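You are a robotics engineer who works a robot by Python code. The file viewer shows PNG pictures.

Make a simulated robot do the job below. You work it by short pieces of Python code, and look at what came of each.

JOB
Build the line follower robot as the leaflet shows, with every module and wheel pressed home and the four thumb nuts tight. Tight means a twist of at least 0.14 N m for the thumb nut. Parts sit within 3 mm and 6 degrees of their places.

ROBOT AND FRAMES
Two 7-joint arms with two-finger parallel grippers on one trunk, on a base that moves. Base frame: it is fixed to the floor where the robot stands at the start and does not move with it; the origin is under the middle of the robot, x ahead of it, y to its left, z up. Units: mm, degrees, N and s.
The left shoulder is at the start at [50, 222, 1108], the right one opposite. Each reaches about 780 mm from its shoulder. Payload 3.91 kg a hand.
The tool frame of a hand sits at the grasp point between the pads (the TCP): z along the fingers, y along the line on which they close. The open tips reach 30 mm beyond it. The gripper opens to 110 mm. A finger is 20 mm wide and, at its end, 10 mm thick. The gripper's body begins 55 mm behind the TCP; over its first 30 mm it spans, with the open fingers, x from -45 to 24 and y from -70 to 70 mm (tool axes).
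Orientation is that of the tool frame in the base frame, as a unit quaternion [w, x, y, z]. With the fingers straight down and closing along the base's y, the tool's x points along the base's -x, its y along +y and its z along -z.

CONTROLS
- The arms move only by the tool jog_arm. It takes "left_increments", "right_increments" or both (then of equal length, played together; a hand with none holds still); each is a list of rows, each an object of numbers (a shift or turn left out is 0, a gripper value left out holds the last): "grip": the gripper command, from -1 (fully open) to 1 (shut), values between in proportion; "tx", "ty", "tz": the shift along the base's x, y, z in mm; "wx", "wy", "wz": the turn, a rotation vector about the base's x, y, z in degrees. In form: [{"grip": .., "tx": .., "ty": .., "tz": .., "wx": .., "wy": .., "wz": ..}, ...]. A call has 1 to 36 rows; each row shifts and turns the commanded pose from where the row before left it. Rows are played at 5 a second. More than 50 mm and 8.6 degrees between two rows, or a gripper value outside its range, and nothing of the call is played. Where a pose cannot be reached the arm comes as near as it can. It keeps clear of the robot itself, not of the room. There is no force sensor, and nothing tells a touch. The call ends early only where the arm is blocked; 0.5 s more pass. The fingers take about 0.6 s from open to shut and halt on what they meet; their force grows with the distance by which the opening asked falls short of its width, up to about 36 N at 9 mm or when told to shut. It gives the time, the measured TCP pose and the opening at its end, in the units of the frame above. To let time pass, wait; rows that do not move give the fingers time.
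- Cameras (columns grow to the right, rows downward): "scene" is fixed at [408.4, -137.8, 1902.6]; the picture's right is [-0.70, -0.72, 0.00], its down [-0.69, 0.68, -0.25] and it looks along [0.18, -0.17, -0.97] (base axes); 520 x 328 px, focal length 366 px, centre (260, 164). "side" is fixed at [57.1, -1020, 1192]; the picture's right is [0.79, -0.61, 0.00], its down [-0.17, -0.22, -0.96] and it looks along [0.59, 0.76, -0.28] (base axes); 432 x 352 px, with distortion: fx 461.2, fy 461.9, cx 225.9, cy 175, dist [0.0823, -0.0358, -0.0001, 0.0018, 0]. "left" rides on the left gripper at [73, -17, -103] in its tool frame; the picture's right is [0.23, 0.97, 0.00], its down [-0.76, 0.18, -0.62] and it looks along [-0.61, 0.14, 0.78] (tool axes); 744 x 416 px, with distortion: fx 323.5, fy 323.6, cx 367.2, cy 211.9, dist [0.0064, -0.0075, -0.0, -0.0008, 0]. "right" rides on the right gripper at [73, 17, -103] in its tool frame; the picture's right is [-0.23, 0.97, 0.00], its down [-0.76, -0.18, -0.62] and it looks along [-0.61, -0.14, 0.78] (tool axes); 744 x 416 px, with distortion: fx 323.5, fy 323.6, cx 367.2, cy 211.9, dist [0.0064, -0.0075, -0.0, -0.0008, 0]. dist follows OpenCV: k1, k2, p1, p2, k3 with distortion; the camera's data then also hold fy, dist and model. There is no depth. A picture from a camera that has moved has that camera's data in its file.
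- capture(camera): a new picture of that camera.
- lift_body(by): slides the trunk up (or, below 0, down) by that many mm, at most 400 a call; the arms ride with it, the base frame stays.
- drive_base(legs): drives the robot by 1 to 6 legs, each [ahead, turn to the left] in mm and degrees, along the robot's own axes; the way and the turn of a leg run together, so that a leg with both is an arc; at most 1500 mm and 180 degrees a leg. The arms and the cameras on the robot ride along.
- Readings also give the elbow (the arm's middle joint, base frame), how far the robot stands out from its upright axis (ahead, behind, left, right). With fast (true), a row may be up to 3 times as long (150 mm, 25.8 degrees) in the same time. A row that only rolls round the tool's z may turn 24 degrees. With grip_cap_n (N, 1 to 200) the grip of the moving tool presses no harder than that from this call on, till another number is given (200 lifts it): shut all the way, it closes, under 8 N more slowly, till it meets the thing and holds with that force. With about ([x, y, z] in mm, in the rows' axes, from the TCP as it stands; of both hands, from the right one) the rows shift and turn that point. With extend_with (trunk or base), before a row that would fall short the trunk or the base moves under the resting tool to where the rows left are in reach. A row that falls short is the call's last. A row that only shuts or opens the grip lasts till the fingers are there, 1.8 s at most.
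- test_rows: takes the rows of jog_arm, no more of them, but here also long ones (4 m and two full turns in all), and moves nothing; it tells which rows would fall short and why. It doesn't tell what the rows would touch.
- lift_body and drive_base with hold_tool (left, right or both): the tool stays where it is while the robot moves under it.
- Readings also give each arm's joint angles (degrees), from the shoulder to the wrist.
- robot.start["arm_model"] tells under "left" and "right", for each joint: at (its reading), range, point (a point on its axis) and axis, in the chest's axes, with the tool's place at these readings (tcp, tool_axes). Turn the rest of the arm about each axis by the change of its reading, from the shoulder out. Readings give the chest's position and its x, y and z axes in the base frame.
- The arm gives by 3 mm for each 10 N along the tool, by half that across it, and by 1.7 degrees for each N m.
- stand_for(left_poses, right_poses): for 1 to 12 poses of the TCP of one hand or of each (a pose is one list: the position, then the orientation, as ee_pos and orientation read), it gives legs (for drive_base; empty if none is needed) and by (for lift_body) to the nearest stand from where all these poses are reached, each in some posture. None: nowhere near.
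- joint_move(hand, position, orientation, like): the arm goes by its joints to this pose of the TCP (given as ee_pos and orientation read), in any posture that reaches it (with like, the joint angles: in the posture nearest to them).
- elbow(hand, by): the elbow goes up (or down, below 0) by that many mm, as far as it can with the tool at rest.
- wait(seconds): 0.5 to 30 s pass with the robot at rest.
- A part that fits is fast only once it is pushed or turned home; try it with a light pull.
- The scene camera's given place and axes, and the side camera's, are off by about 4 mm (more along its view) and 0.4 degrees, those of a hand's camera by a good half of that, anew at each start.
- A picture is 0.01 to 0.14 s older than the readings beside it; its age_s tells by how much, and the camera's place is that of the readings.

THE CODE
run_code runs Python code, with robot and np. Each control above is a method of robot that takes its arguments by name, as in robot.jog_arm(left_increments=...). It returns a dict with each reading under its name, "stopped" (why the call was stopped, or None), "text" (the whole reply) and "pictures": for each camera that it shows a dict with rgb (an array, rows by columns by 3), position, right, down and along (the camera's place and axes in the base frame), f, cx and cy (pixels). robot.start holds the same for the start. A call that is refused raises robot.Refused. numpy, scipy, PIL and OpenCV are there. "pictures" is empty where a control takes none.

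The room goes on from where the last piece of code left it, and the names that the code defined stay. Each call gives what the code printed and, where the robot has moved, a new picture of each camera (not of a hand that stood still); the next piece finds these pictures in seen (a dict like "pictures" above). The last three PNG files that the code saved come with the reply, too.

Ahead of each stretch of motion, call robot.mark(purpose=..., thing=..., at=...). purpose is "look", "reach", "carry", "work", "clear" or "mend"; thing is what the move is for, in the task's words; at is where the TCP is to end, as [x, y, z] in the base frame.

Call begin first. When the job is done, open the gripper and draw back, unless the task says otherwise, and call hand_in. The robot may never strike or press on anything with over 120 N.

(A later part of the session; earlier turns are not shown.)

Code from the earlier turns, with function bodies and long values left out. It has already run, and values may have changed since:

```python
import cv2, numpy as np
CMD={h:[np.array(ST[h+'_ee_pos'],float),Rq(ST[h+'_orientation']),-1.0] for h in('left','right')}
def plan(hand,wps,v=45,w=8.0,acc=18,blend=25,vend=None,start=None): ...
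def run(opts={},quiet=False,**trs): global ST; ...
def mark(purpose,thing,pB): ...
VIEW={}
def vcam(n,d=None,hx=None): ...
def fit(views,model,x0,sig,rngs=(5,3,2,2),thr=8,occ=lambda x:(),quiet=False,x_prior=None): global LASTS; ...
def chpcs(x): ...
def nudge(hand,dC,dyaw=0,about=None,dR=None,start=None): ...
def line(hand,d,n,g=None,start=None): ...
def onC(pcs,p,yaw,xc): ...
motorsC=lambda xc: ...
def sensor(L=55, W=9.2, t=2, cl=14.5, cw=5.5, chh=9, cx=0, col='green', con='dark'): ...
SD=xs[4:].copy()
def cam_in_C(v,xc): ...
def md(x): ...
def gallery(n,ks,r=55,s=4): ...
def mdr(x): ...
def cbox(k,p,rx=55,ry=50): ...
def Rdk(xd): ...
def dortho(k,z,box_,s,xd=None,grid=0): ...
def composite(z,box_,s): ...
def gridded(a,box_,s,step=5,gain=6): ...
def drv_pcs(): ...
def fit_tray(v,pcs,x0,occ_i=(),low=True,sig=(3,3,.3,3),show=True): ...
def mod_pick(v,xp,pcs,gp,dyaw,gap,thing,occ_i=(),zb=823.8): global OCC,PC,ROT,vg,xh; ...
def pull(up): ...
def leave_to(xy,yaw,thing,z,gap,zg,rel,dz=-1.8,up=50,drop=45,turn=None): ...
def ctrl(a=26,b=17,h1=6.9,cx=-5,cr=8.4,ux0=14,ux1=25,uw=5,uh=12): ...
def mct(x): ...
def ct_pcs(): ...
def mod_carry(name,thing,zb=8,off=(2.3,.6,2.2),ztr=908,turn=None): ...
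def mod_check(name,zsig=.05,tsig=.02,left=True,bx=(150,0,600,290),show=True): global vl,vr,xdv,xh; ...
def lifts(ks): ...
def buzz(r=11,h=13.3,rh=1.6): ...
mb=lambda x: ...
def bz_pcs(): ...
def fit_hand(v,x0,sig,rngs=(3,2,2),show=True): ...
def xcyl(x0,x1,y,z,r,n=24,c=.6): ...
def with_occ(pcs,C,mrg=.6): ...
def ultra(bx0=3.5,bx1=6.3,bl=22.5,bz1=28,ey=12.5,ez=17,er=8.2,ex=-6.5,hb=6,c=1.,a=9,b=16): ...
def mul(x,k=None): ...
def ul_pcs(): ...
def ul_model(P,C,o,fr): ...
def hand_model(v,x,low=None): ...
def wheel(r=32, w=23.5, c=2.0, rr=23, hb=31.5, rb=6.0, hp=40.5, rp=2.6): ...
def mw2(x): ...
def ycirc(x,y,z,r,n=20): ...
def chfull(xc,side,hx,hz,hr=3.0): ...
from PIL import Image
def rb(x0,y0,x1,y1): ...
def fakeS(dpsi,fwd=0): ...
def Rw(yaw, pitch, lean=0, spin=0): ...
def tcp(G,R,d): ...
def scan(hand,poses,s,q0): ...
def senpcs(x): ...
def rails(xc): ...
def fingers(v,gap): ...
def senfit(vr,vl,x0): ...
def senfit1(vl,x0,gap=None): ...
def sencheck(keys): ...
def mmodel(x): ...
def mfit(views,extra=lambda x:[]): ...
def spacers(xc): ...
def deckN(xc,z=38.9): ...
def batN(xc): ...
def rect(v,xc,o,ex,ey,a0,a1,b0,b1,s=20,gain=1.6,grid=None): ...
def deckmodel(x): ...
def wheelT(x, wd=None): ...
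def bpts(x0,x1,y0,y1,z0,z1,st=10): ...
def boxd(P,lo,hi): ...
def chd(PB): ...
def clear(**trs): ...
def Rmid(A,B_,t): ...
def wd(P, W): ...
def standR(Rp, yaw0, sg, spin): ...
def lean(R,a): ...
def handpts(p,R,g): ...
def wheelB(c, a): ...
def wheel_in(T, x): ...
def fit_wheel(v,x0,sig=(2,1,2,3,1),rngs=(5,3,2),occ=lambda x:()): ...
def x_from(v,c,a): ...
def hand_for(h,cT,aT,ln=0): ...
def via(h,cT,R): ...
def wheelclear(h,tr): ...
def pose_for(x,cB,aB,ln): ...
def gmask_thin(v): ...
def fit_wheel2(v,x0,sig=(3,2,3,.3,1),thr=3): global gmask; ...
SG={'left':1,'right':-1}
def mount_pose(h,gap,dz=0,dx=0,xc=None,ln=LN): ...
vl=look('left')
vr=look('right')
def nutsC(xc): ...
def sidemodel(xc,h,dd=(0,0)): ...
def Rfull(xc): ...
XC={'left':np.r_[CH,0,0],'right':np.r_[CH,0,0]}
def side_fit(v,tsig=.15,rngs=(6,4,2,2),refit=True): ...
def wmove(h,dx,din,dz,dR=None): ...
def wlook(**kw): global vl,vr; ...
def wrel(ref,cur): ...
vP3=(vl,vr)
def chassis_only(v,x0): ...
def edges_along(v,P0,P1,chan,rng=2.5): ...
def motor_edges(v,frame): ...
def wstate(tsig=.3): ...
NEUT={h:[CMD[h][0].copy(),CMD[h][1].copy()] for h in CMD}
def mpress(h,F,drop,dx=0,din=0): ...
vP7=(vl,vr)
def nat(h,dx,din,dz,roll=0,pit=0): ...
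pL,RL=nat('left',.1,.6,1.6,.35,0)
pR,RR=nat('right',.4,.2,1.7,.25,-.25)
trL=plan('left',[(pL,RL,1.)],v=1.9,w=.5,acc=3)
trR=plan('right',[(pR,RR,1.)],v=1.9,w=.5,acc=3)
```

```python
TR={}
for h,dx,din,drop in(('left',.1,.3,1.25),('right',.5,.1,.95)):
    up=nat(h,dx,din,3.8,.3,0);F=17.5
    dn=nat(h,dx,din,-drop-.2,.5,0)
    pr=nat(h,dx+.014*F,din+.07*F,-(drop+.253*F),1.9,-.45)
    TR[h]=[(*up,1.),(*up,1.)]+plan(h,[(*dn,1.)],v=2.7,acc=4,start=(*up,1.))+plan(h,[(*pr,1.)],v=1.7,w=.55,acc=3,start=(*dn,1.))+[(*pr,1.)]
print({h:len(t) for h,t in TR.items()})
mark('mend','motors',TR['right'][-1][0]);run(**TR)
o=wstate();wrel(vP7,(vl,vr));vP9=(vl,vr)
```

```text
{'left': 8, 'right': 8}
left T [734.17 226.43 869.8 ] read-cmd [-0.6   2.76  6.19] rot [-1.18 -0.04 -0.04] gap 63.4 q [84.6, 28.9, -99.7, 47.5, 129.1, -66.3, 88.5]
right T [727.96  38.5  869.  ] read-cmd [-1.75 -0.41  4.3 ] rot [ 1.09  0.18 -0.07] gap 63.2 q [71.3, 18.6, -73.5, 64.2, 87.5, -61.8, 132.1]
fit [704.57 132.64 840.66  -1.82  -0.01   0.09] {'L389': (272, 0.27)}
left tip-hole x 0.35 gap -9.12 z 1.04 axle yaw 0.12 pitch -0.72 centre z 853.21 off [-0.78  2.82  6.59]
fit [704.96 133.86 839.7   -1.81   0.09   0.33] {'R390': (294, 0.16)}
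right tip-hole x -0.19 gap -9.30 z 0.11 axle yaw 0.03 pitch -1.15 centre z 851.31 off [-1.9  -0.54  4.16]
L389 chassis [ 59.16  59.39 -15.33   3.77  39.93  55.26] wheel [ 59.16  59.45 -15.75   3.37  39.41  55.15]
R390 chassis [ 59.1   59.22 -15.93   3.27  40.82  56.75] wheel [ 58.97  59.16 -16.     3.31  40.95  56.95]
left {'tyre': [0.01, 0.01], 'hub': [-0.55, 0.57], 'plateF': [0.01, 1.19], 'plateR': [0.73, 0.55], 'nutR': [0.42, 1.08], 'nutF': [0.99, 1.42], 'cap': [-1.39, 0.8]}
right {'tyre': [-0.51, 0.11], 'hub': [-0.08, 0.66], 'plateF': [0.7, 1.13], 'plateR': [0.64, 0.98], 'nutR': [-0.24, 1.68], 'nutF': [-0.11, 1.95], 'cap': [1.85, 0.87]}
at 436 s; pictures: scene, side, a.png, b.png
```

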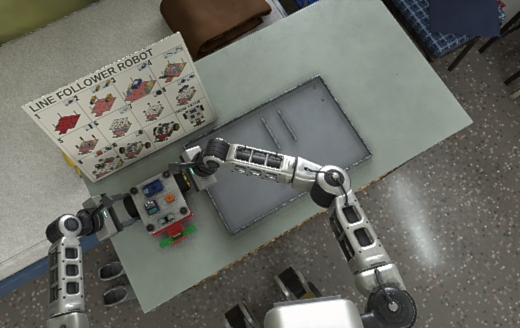

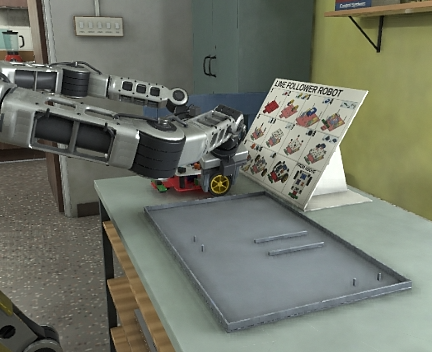

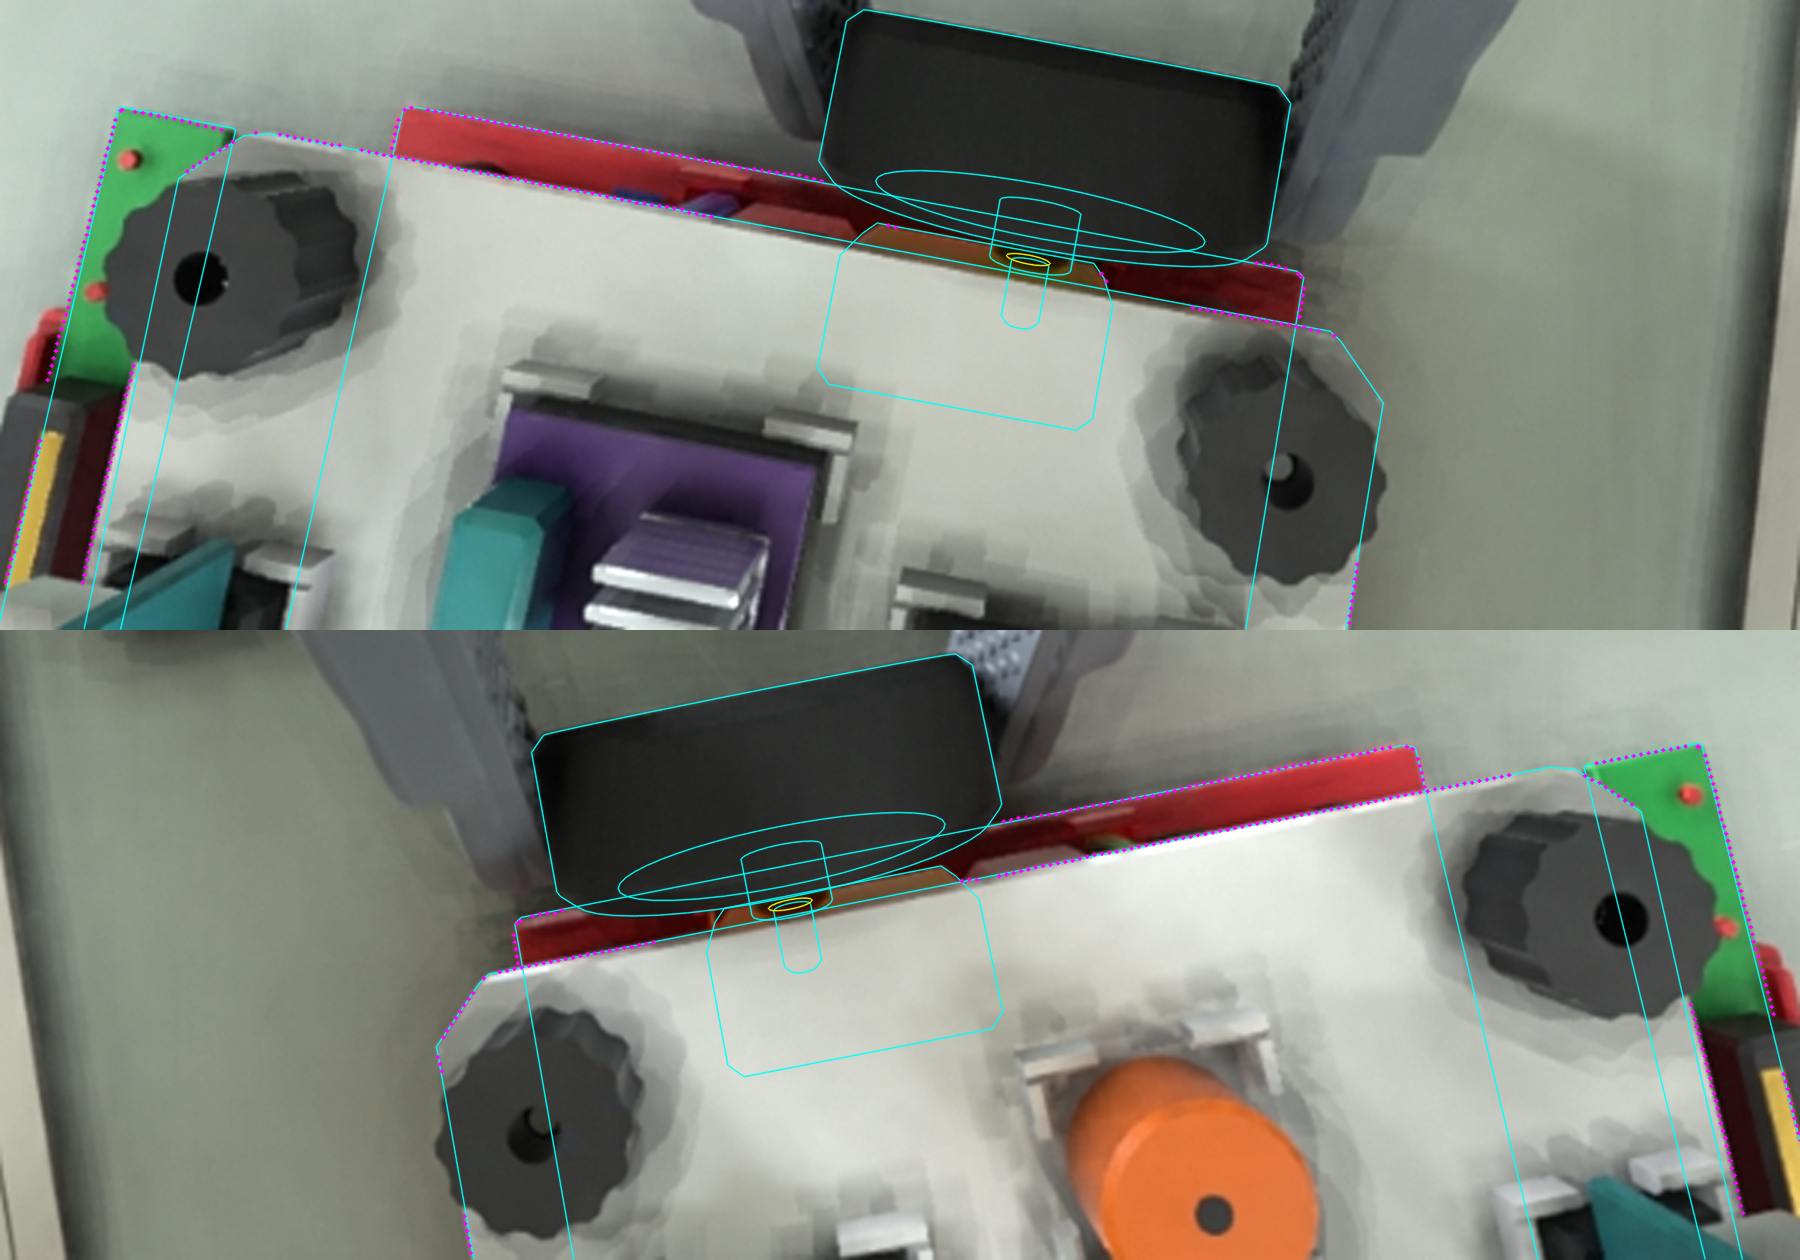

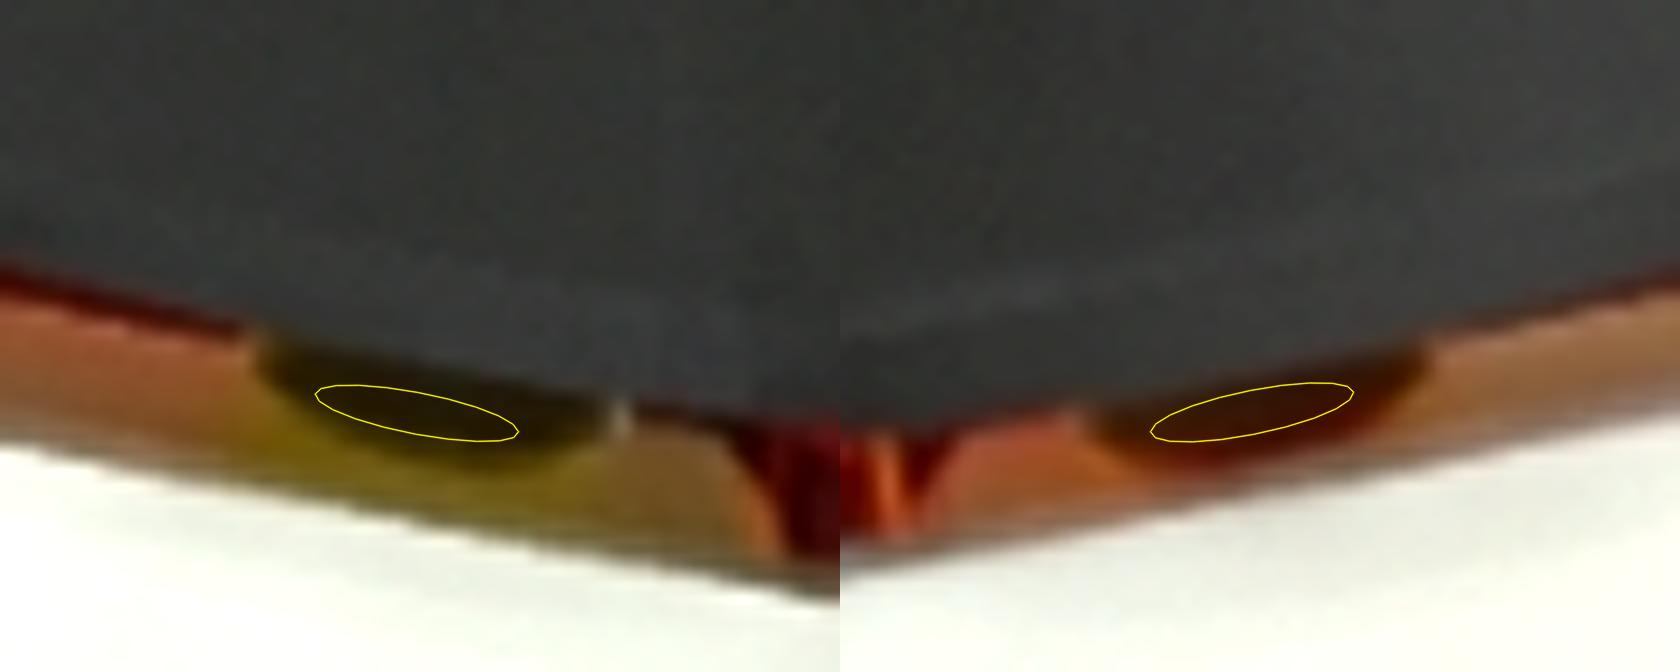

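```python
TR={}
for h,dx,din,drop,F in(('left',.1,.1,1.25,17.5),('right',.5,.0,.95,22)):
    pr=nat(h,dx+.014*F,din+.07*F,-(drop+.253*F),2.75,-1.05)
    TR[h]=plan(h,[(*pr,1.)],v=1.7,w=.6,acc=3)+[(*pr,1.)]
print({h:len(t) for h,t in TR.items()})
mark('mend','motors',TR['right'][-1][0]);run(**TR)
o=wstate();wrel(vP9,(vl,vr));vP10=(vl,vr)
```

```text
{'left': 3, 'right': 3}
left T [734.13 226.21 870.2 ] read-cmd [-0.66  2.35  6.59] rot [-1.38  0.22 -0.04] gap 63.4 q [84.9, 29.2, -100.0, 48.4, 128.4, -65.7, 89.1]
right T [727.53  38.18 871.1 ] read-cmd [-2.26 -0.94  7.54] rot [1.13 0.44 0.06] gap 63.1 q [71.6, 18.5, -73.8, 64.5, 86.8, -62.0, 132.7]
fit [704.29 132.87 839.39  -2.33   0.19   0.24] {'L391': (316, 0.52)}
left tip-hole x 0.19 gap -8.56 z 1.04 axle yaw 0.67 pitch -1.12 centre z 852.34 off [-0.86  2.92  5.88]
fit [704.56 133.35 840.52  -1.73   0.     0.41] {'R392': (292, 0.15)}
right tip-hole x -0.07 gap -9.37 z 0.38 axle yaw 0.02 pitch -1.83 centre z 852.81 off [-2.2  -0.9   6.99]
L391 chassis [ 59.37  59.78 -15.51   3.61  39.93  55.44] wheel [ 59.09  59.32 -15.87   3.27  39.34  55.21]
R392 chassis [ 59.09  59.19 -15.99   3.12  40.72  56.71] wheel [ 58.94  59.13 -16.24   3.    41.62  57.86]
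left {'tyre': [-0.31, 0.37], 'hub': [-0.73, 0.66], 'plateF': [0.01, 0.69], 'plateR': [-0.06, 0.9], 'nutR': [-0.55, 1.31], 'nutF': [0.93, 0.94], 'cap': [-0.89, 0.69]}
right {'tyre': [0.18, 0.04], 'hub': [-0.12, 1.25], 'plateF': [-0.05, 0.99], 'plateR': [-0.06, 1.22], 'nutR': [0.21, 2.19], 'nutF': [-0.64, 1.17], 'cap': [0.62, 0.95]}
at 437 s; pictures: scene, side, a.png, b.png
```

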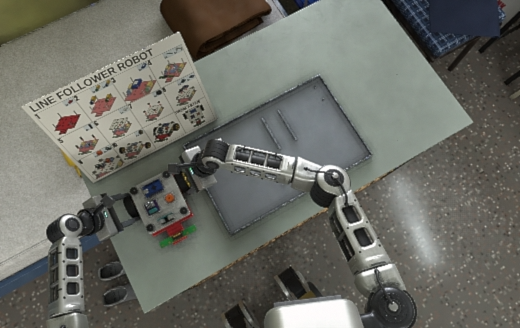

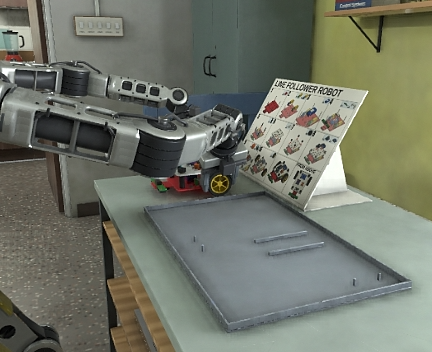

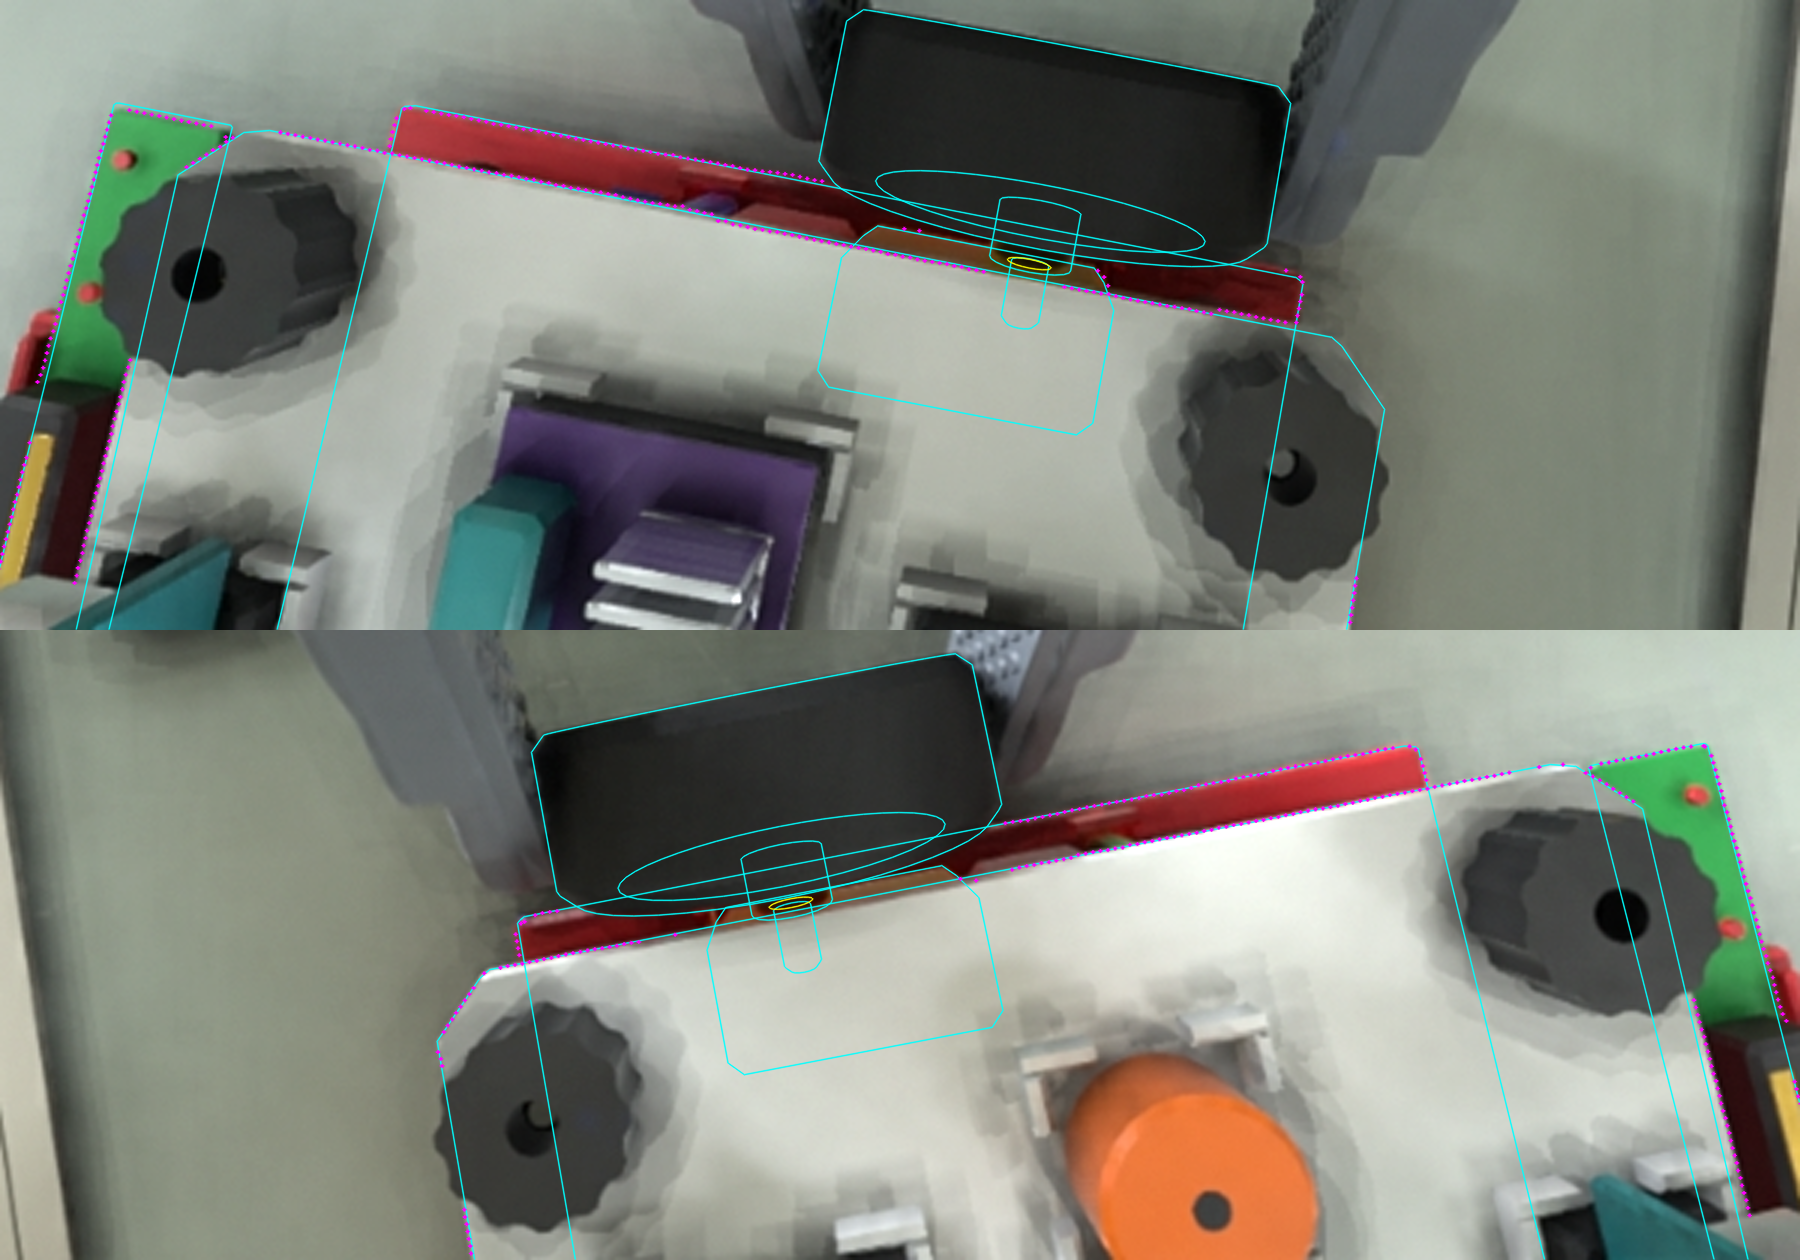

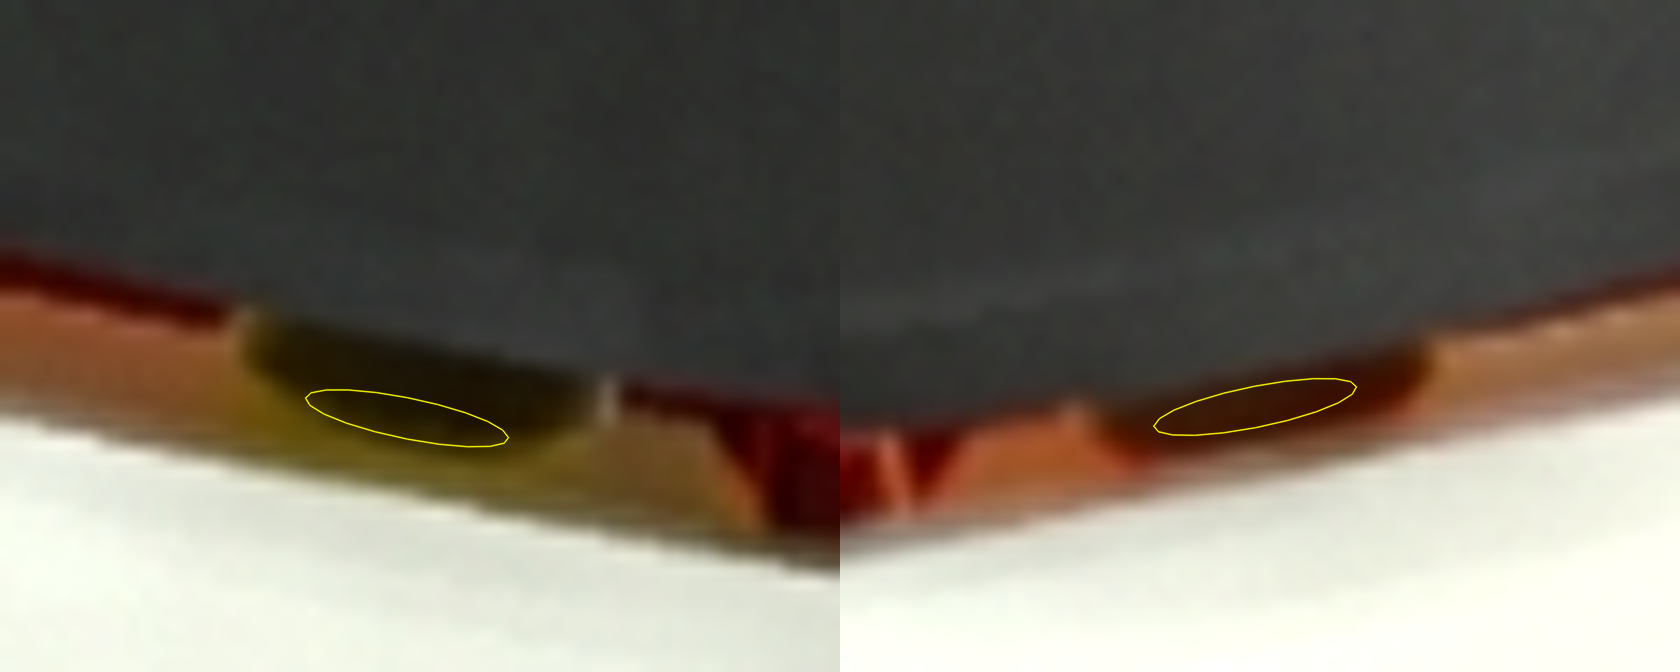

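```python
def side169(v):
    def md(x): return with_occ(chpcs(x)[:2]+[(p[0],None) for p in motorsC(x)]+onC(sensor(*SD,col='green',con=None),(-105.7,-.15,2.),0,x)[:1],vcam(v)['position'])
    return fit([v],md,np.r_[704.6,133.9,840.2,-.55,0,0],[2,2,2,1,.3,.3],rngs=(4,3,2),occ=lambda x:fingers(v,VIEW[v]['gap']))
rows=[]
for v in ['L155','L169']:
    xc=side169(v);print(cam_in_C(v,xc)['position'])
    rows.append(rect(v,xc,(0,59.5,0),(-1,0,0),(0,0,1),-60,30,-8,26,s=20,gain=1.7,grid=[-3.5,0,11.2,22.4]))
Image.fromarray(np.vstack(rows)).save('a.png')
v='L169';xc=side169(v)
Image.fromarray(rect(v,xc,(0,47,0),(-1,0,0),(0,0,1),-70,110,-26,4,s=10,gain=1.7,grid=[-21,-20,-3.5,0])).save('b.png')
```

```text
fit [704.05 133.63 840.61  -0.77  -0.03  -0.03] {'L155': (161, 0.17)}
[-133.66  204.82   21.42]
fit [704.61 133.6  840.18  -0.31  -0.13  -0.2 ] {'L169': (195, 0.23)}
[-120.56  176.86    8.61]
fit [704.61 133.6  840.18  -0.31  -0.13  -0.2 ] {'L169': (195, 0.23)}
at 437 s; pictures: a.png, b.png
```

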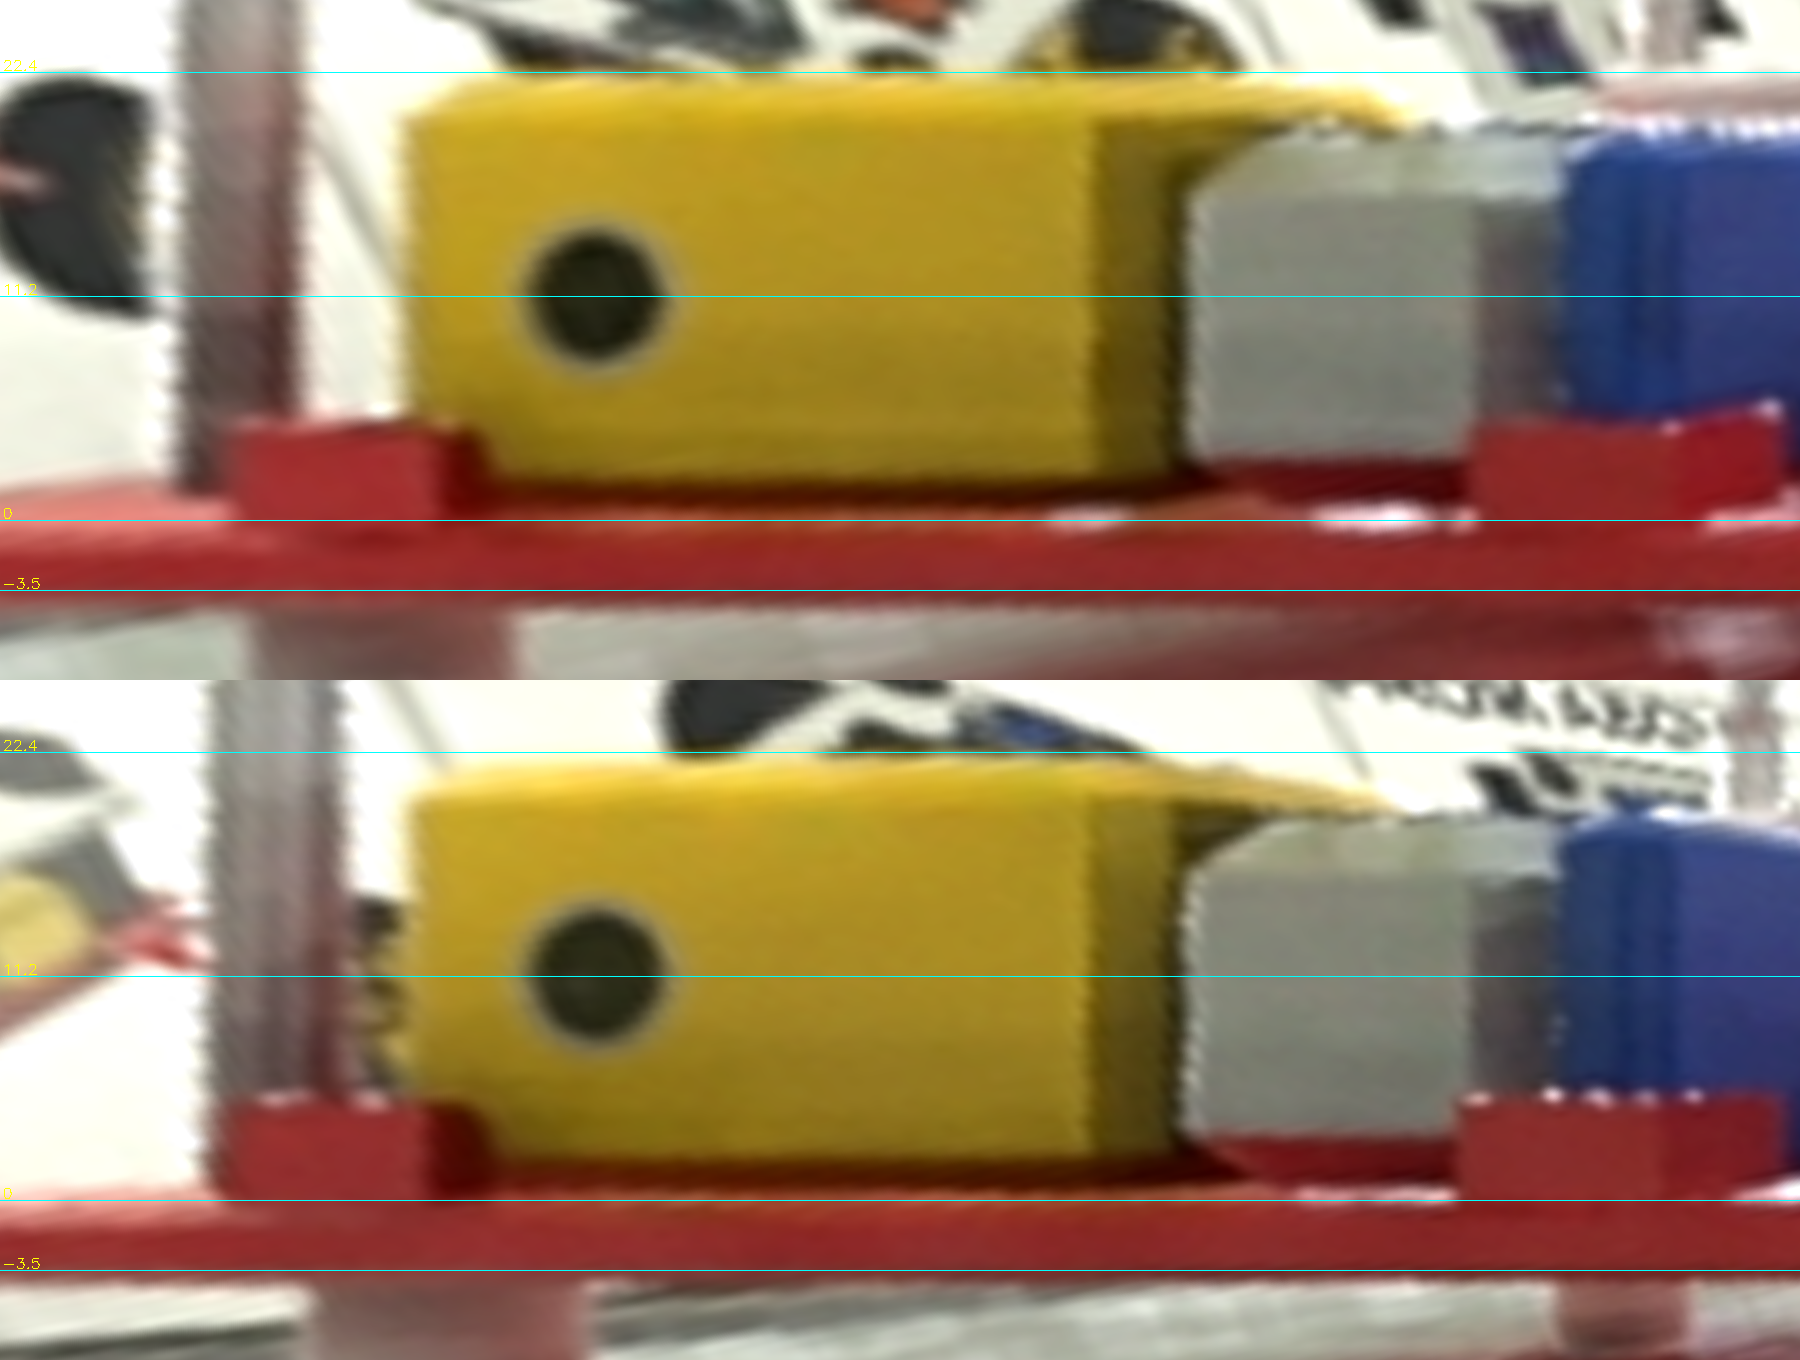

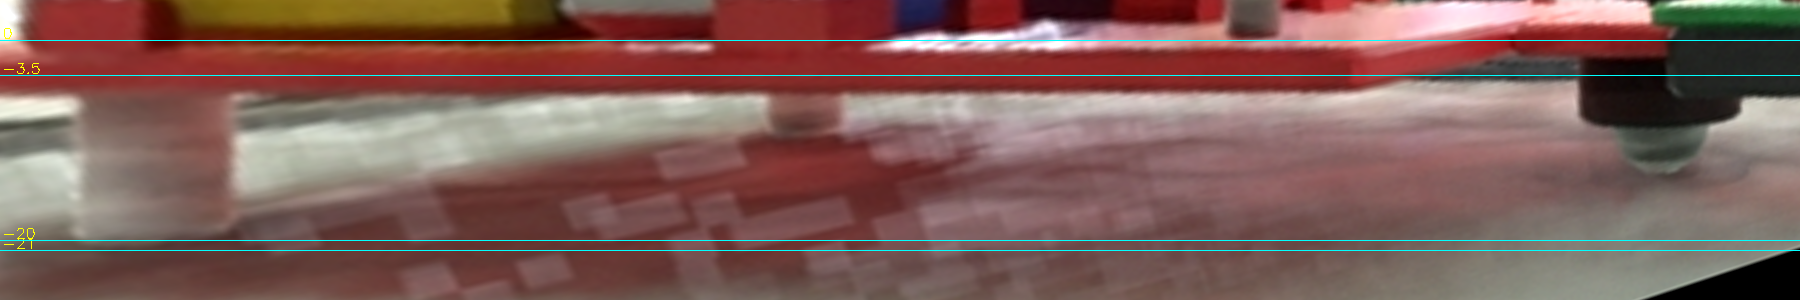

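```python
TR={}
for h,dx,din,drop,F in(('left',-.4,.0,1.25,17.5),('right',0.,-.1,.95,19)):
    pr=nat(h,dx+.014*F,din+.07*F,-(drop+.253*F),1.9,-2.6)
    TR[h]=plan(h,[(*pr,1.)],v=1.7,w=.6,acc=3)+[(*pr,1.)]
print({h:len(t) for h,t in TR.items()})
mark('mend','motors',TR['right'][-1][0]);run(**TR)
XC['left']=np.r_[704.5,133,840.3,-1.8,0,.15]
o=wstate();wrel(vP9,(vl,vr));vP11=(vl,vr)
```

```text
{'left': 4, 'right': 4}
left T [734.22 226.65 870.  ] read-cmd [-0.07  2.67  6.39] rot [-1.06  0.22  0.17] gap 63.4 q [84.7, 30.7, -99.6, 50.9, 128.1, -63.5, 89.1]
right T [727.62  38.62 870.6 ] read-cmd [-1.61 -0.21  6.28] rot [ 1.15  0.14 -0.23] gap 63.1 q [70.9, 19.8, -73.8, 66.9, 85.6, -60.1, 133.3]
fit [704.19 133.45 839.38  -2.5    0.24   0.32] {'L393': (284, 0.39)}
left tip-hole x -0.10 gap -8.21 z 1.82 axle yaw 1.02 pitch -0.59 centre z 852.88 off [-1.16  3.79  6.21]
fit [705.68 133.51 840.28  -1.86   0.01   0.43] {'R394': (276, 0.12)}
right tip-hole x -0.44 gap -9.20 z 1.73 axle yaw -0.07 pitch -0.97 centre z 853.46 off [-1.72 -0.92  6.55]
L393 chassis [ 59.44  59.79 -15.7    3.37  40.08  55.78] wheel [ 59.04  59.22 -16.14   3.06  39.28  55.42]
R394 chassis [ 59.05  59.08 -16.02   2.95  39.36  55.38] wheel [ 58.93  59.13 -16.18   3.04  39.26  55.44]
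left {'tyre': [-0.07, 1.29], 'hub': [-0.31, 0.11], 'plateF': [0.69, -0.52], 'plateR': [0.73, 0.39], 'nutR': [-2.33, 1.33], 'nutF': [2.0, -1.69], 'cap': [1.15, -0.11]}
right {'tyre': [0.3, 0.11], 'hub': [-0.12, 0.49], 'plateF': [-2.54, -0.43], 'plateR': [0.77, 0.93], 'nutR': [2.12, 2.45], 'nutF': [-0.42, -2.68], 'cap': [-1.15, -0.28]}
at 438 s; pictures: scene, side, a.png, b.png
```

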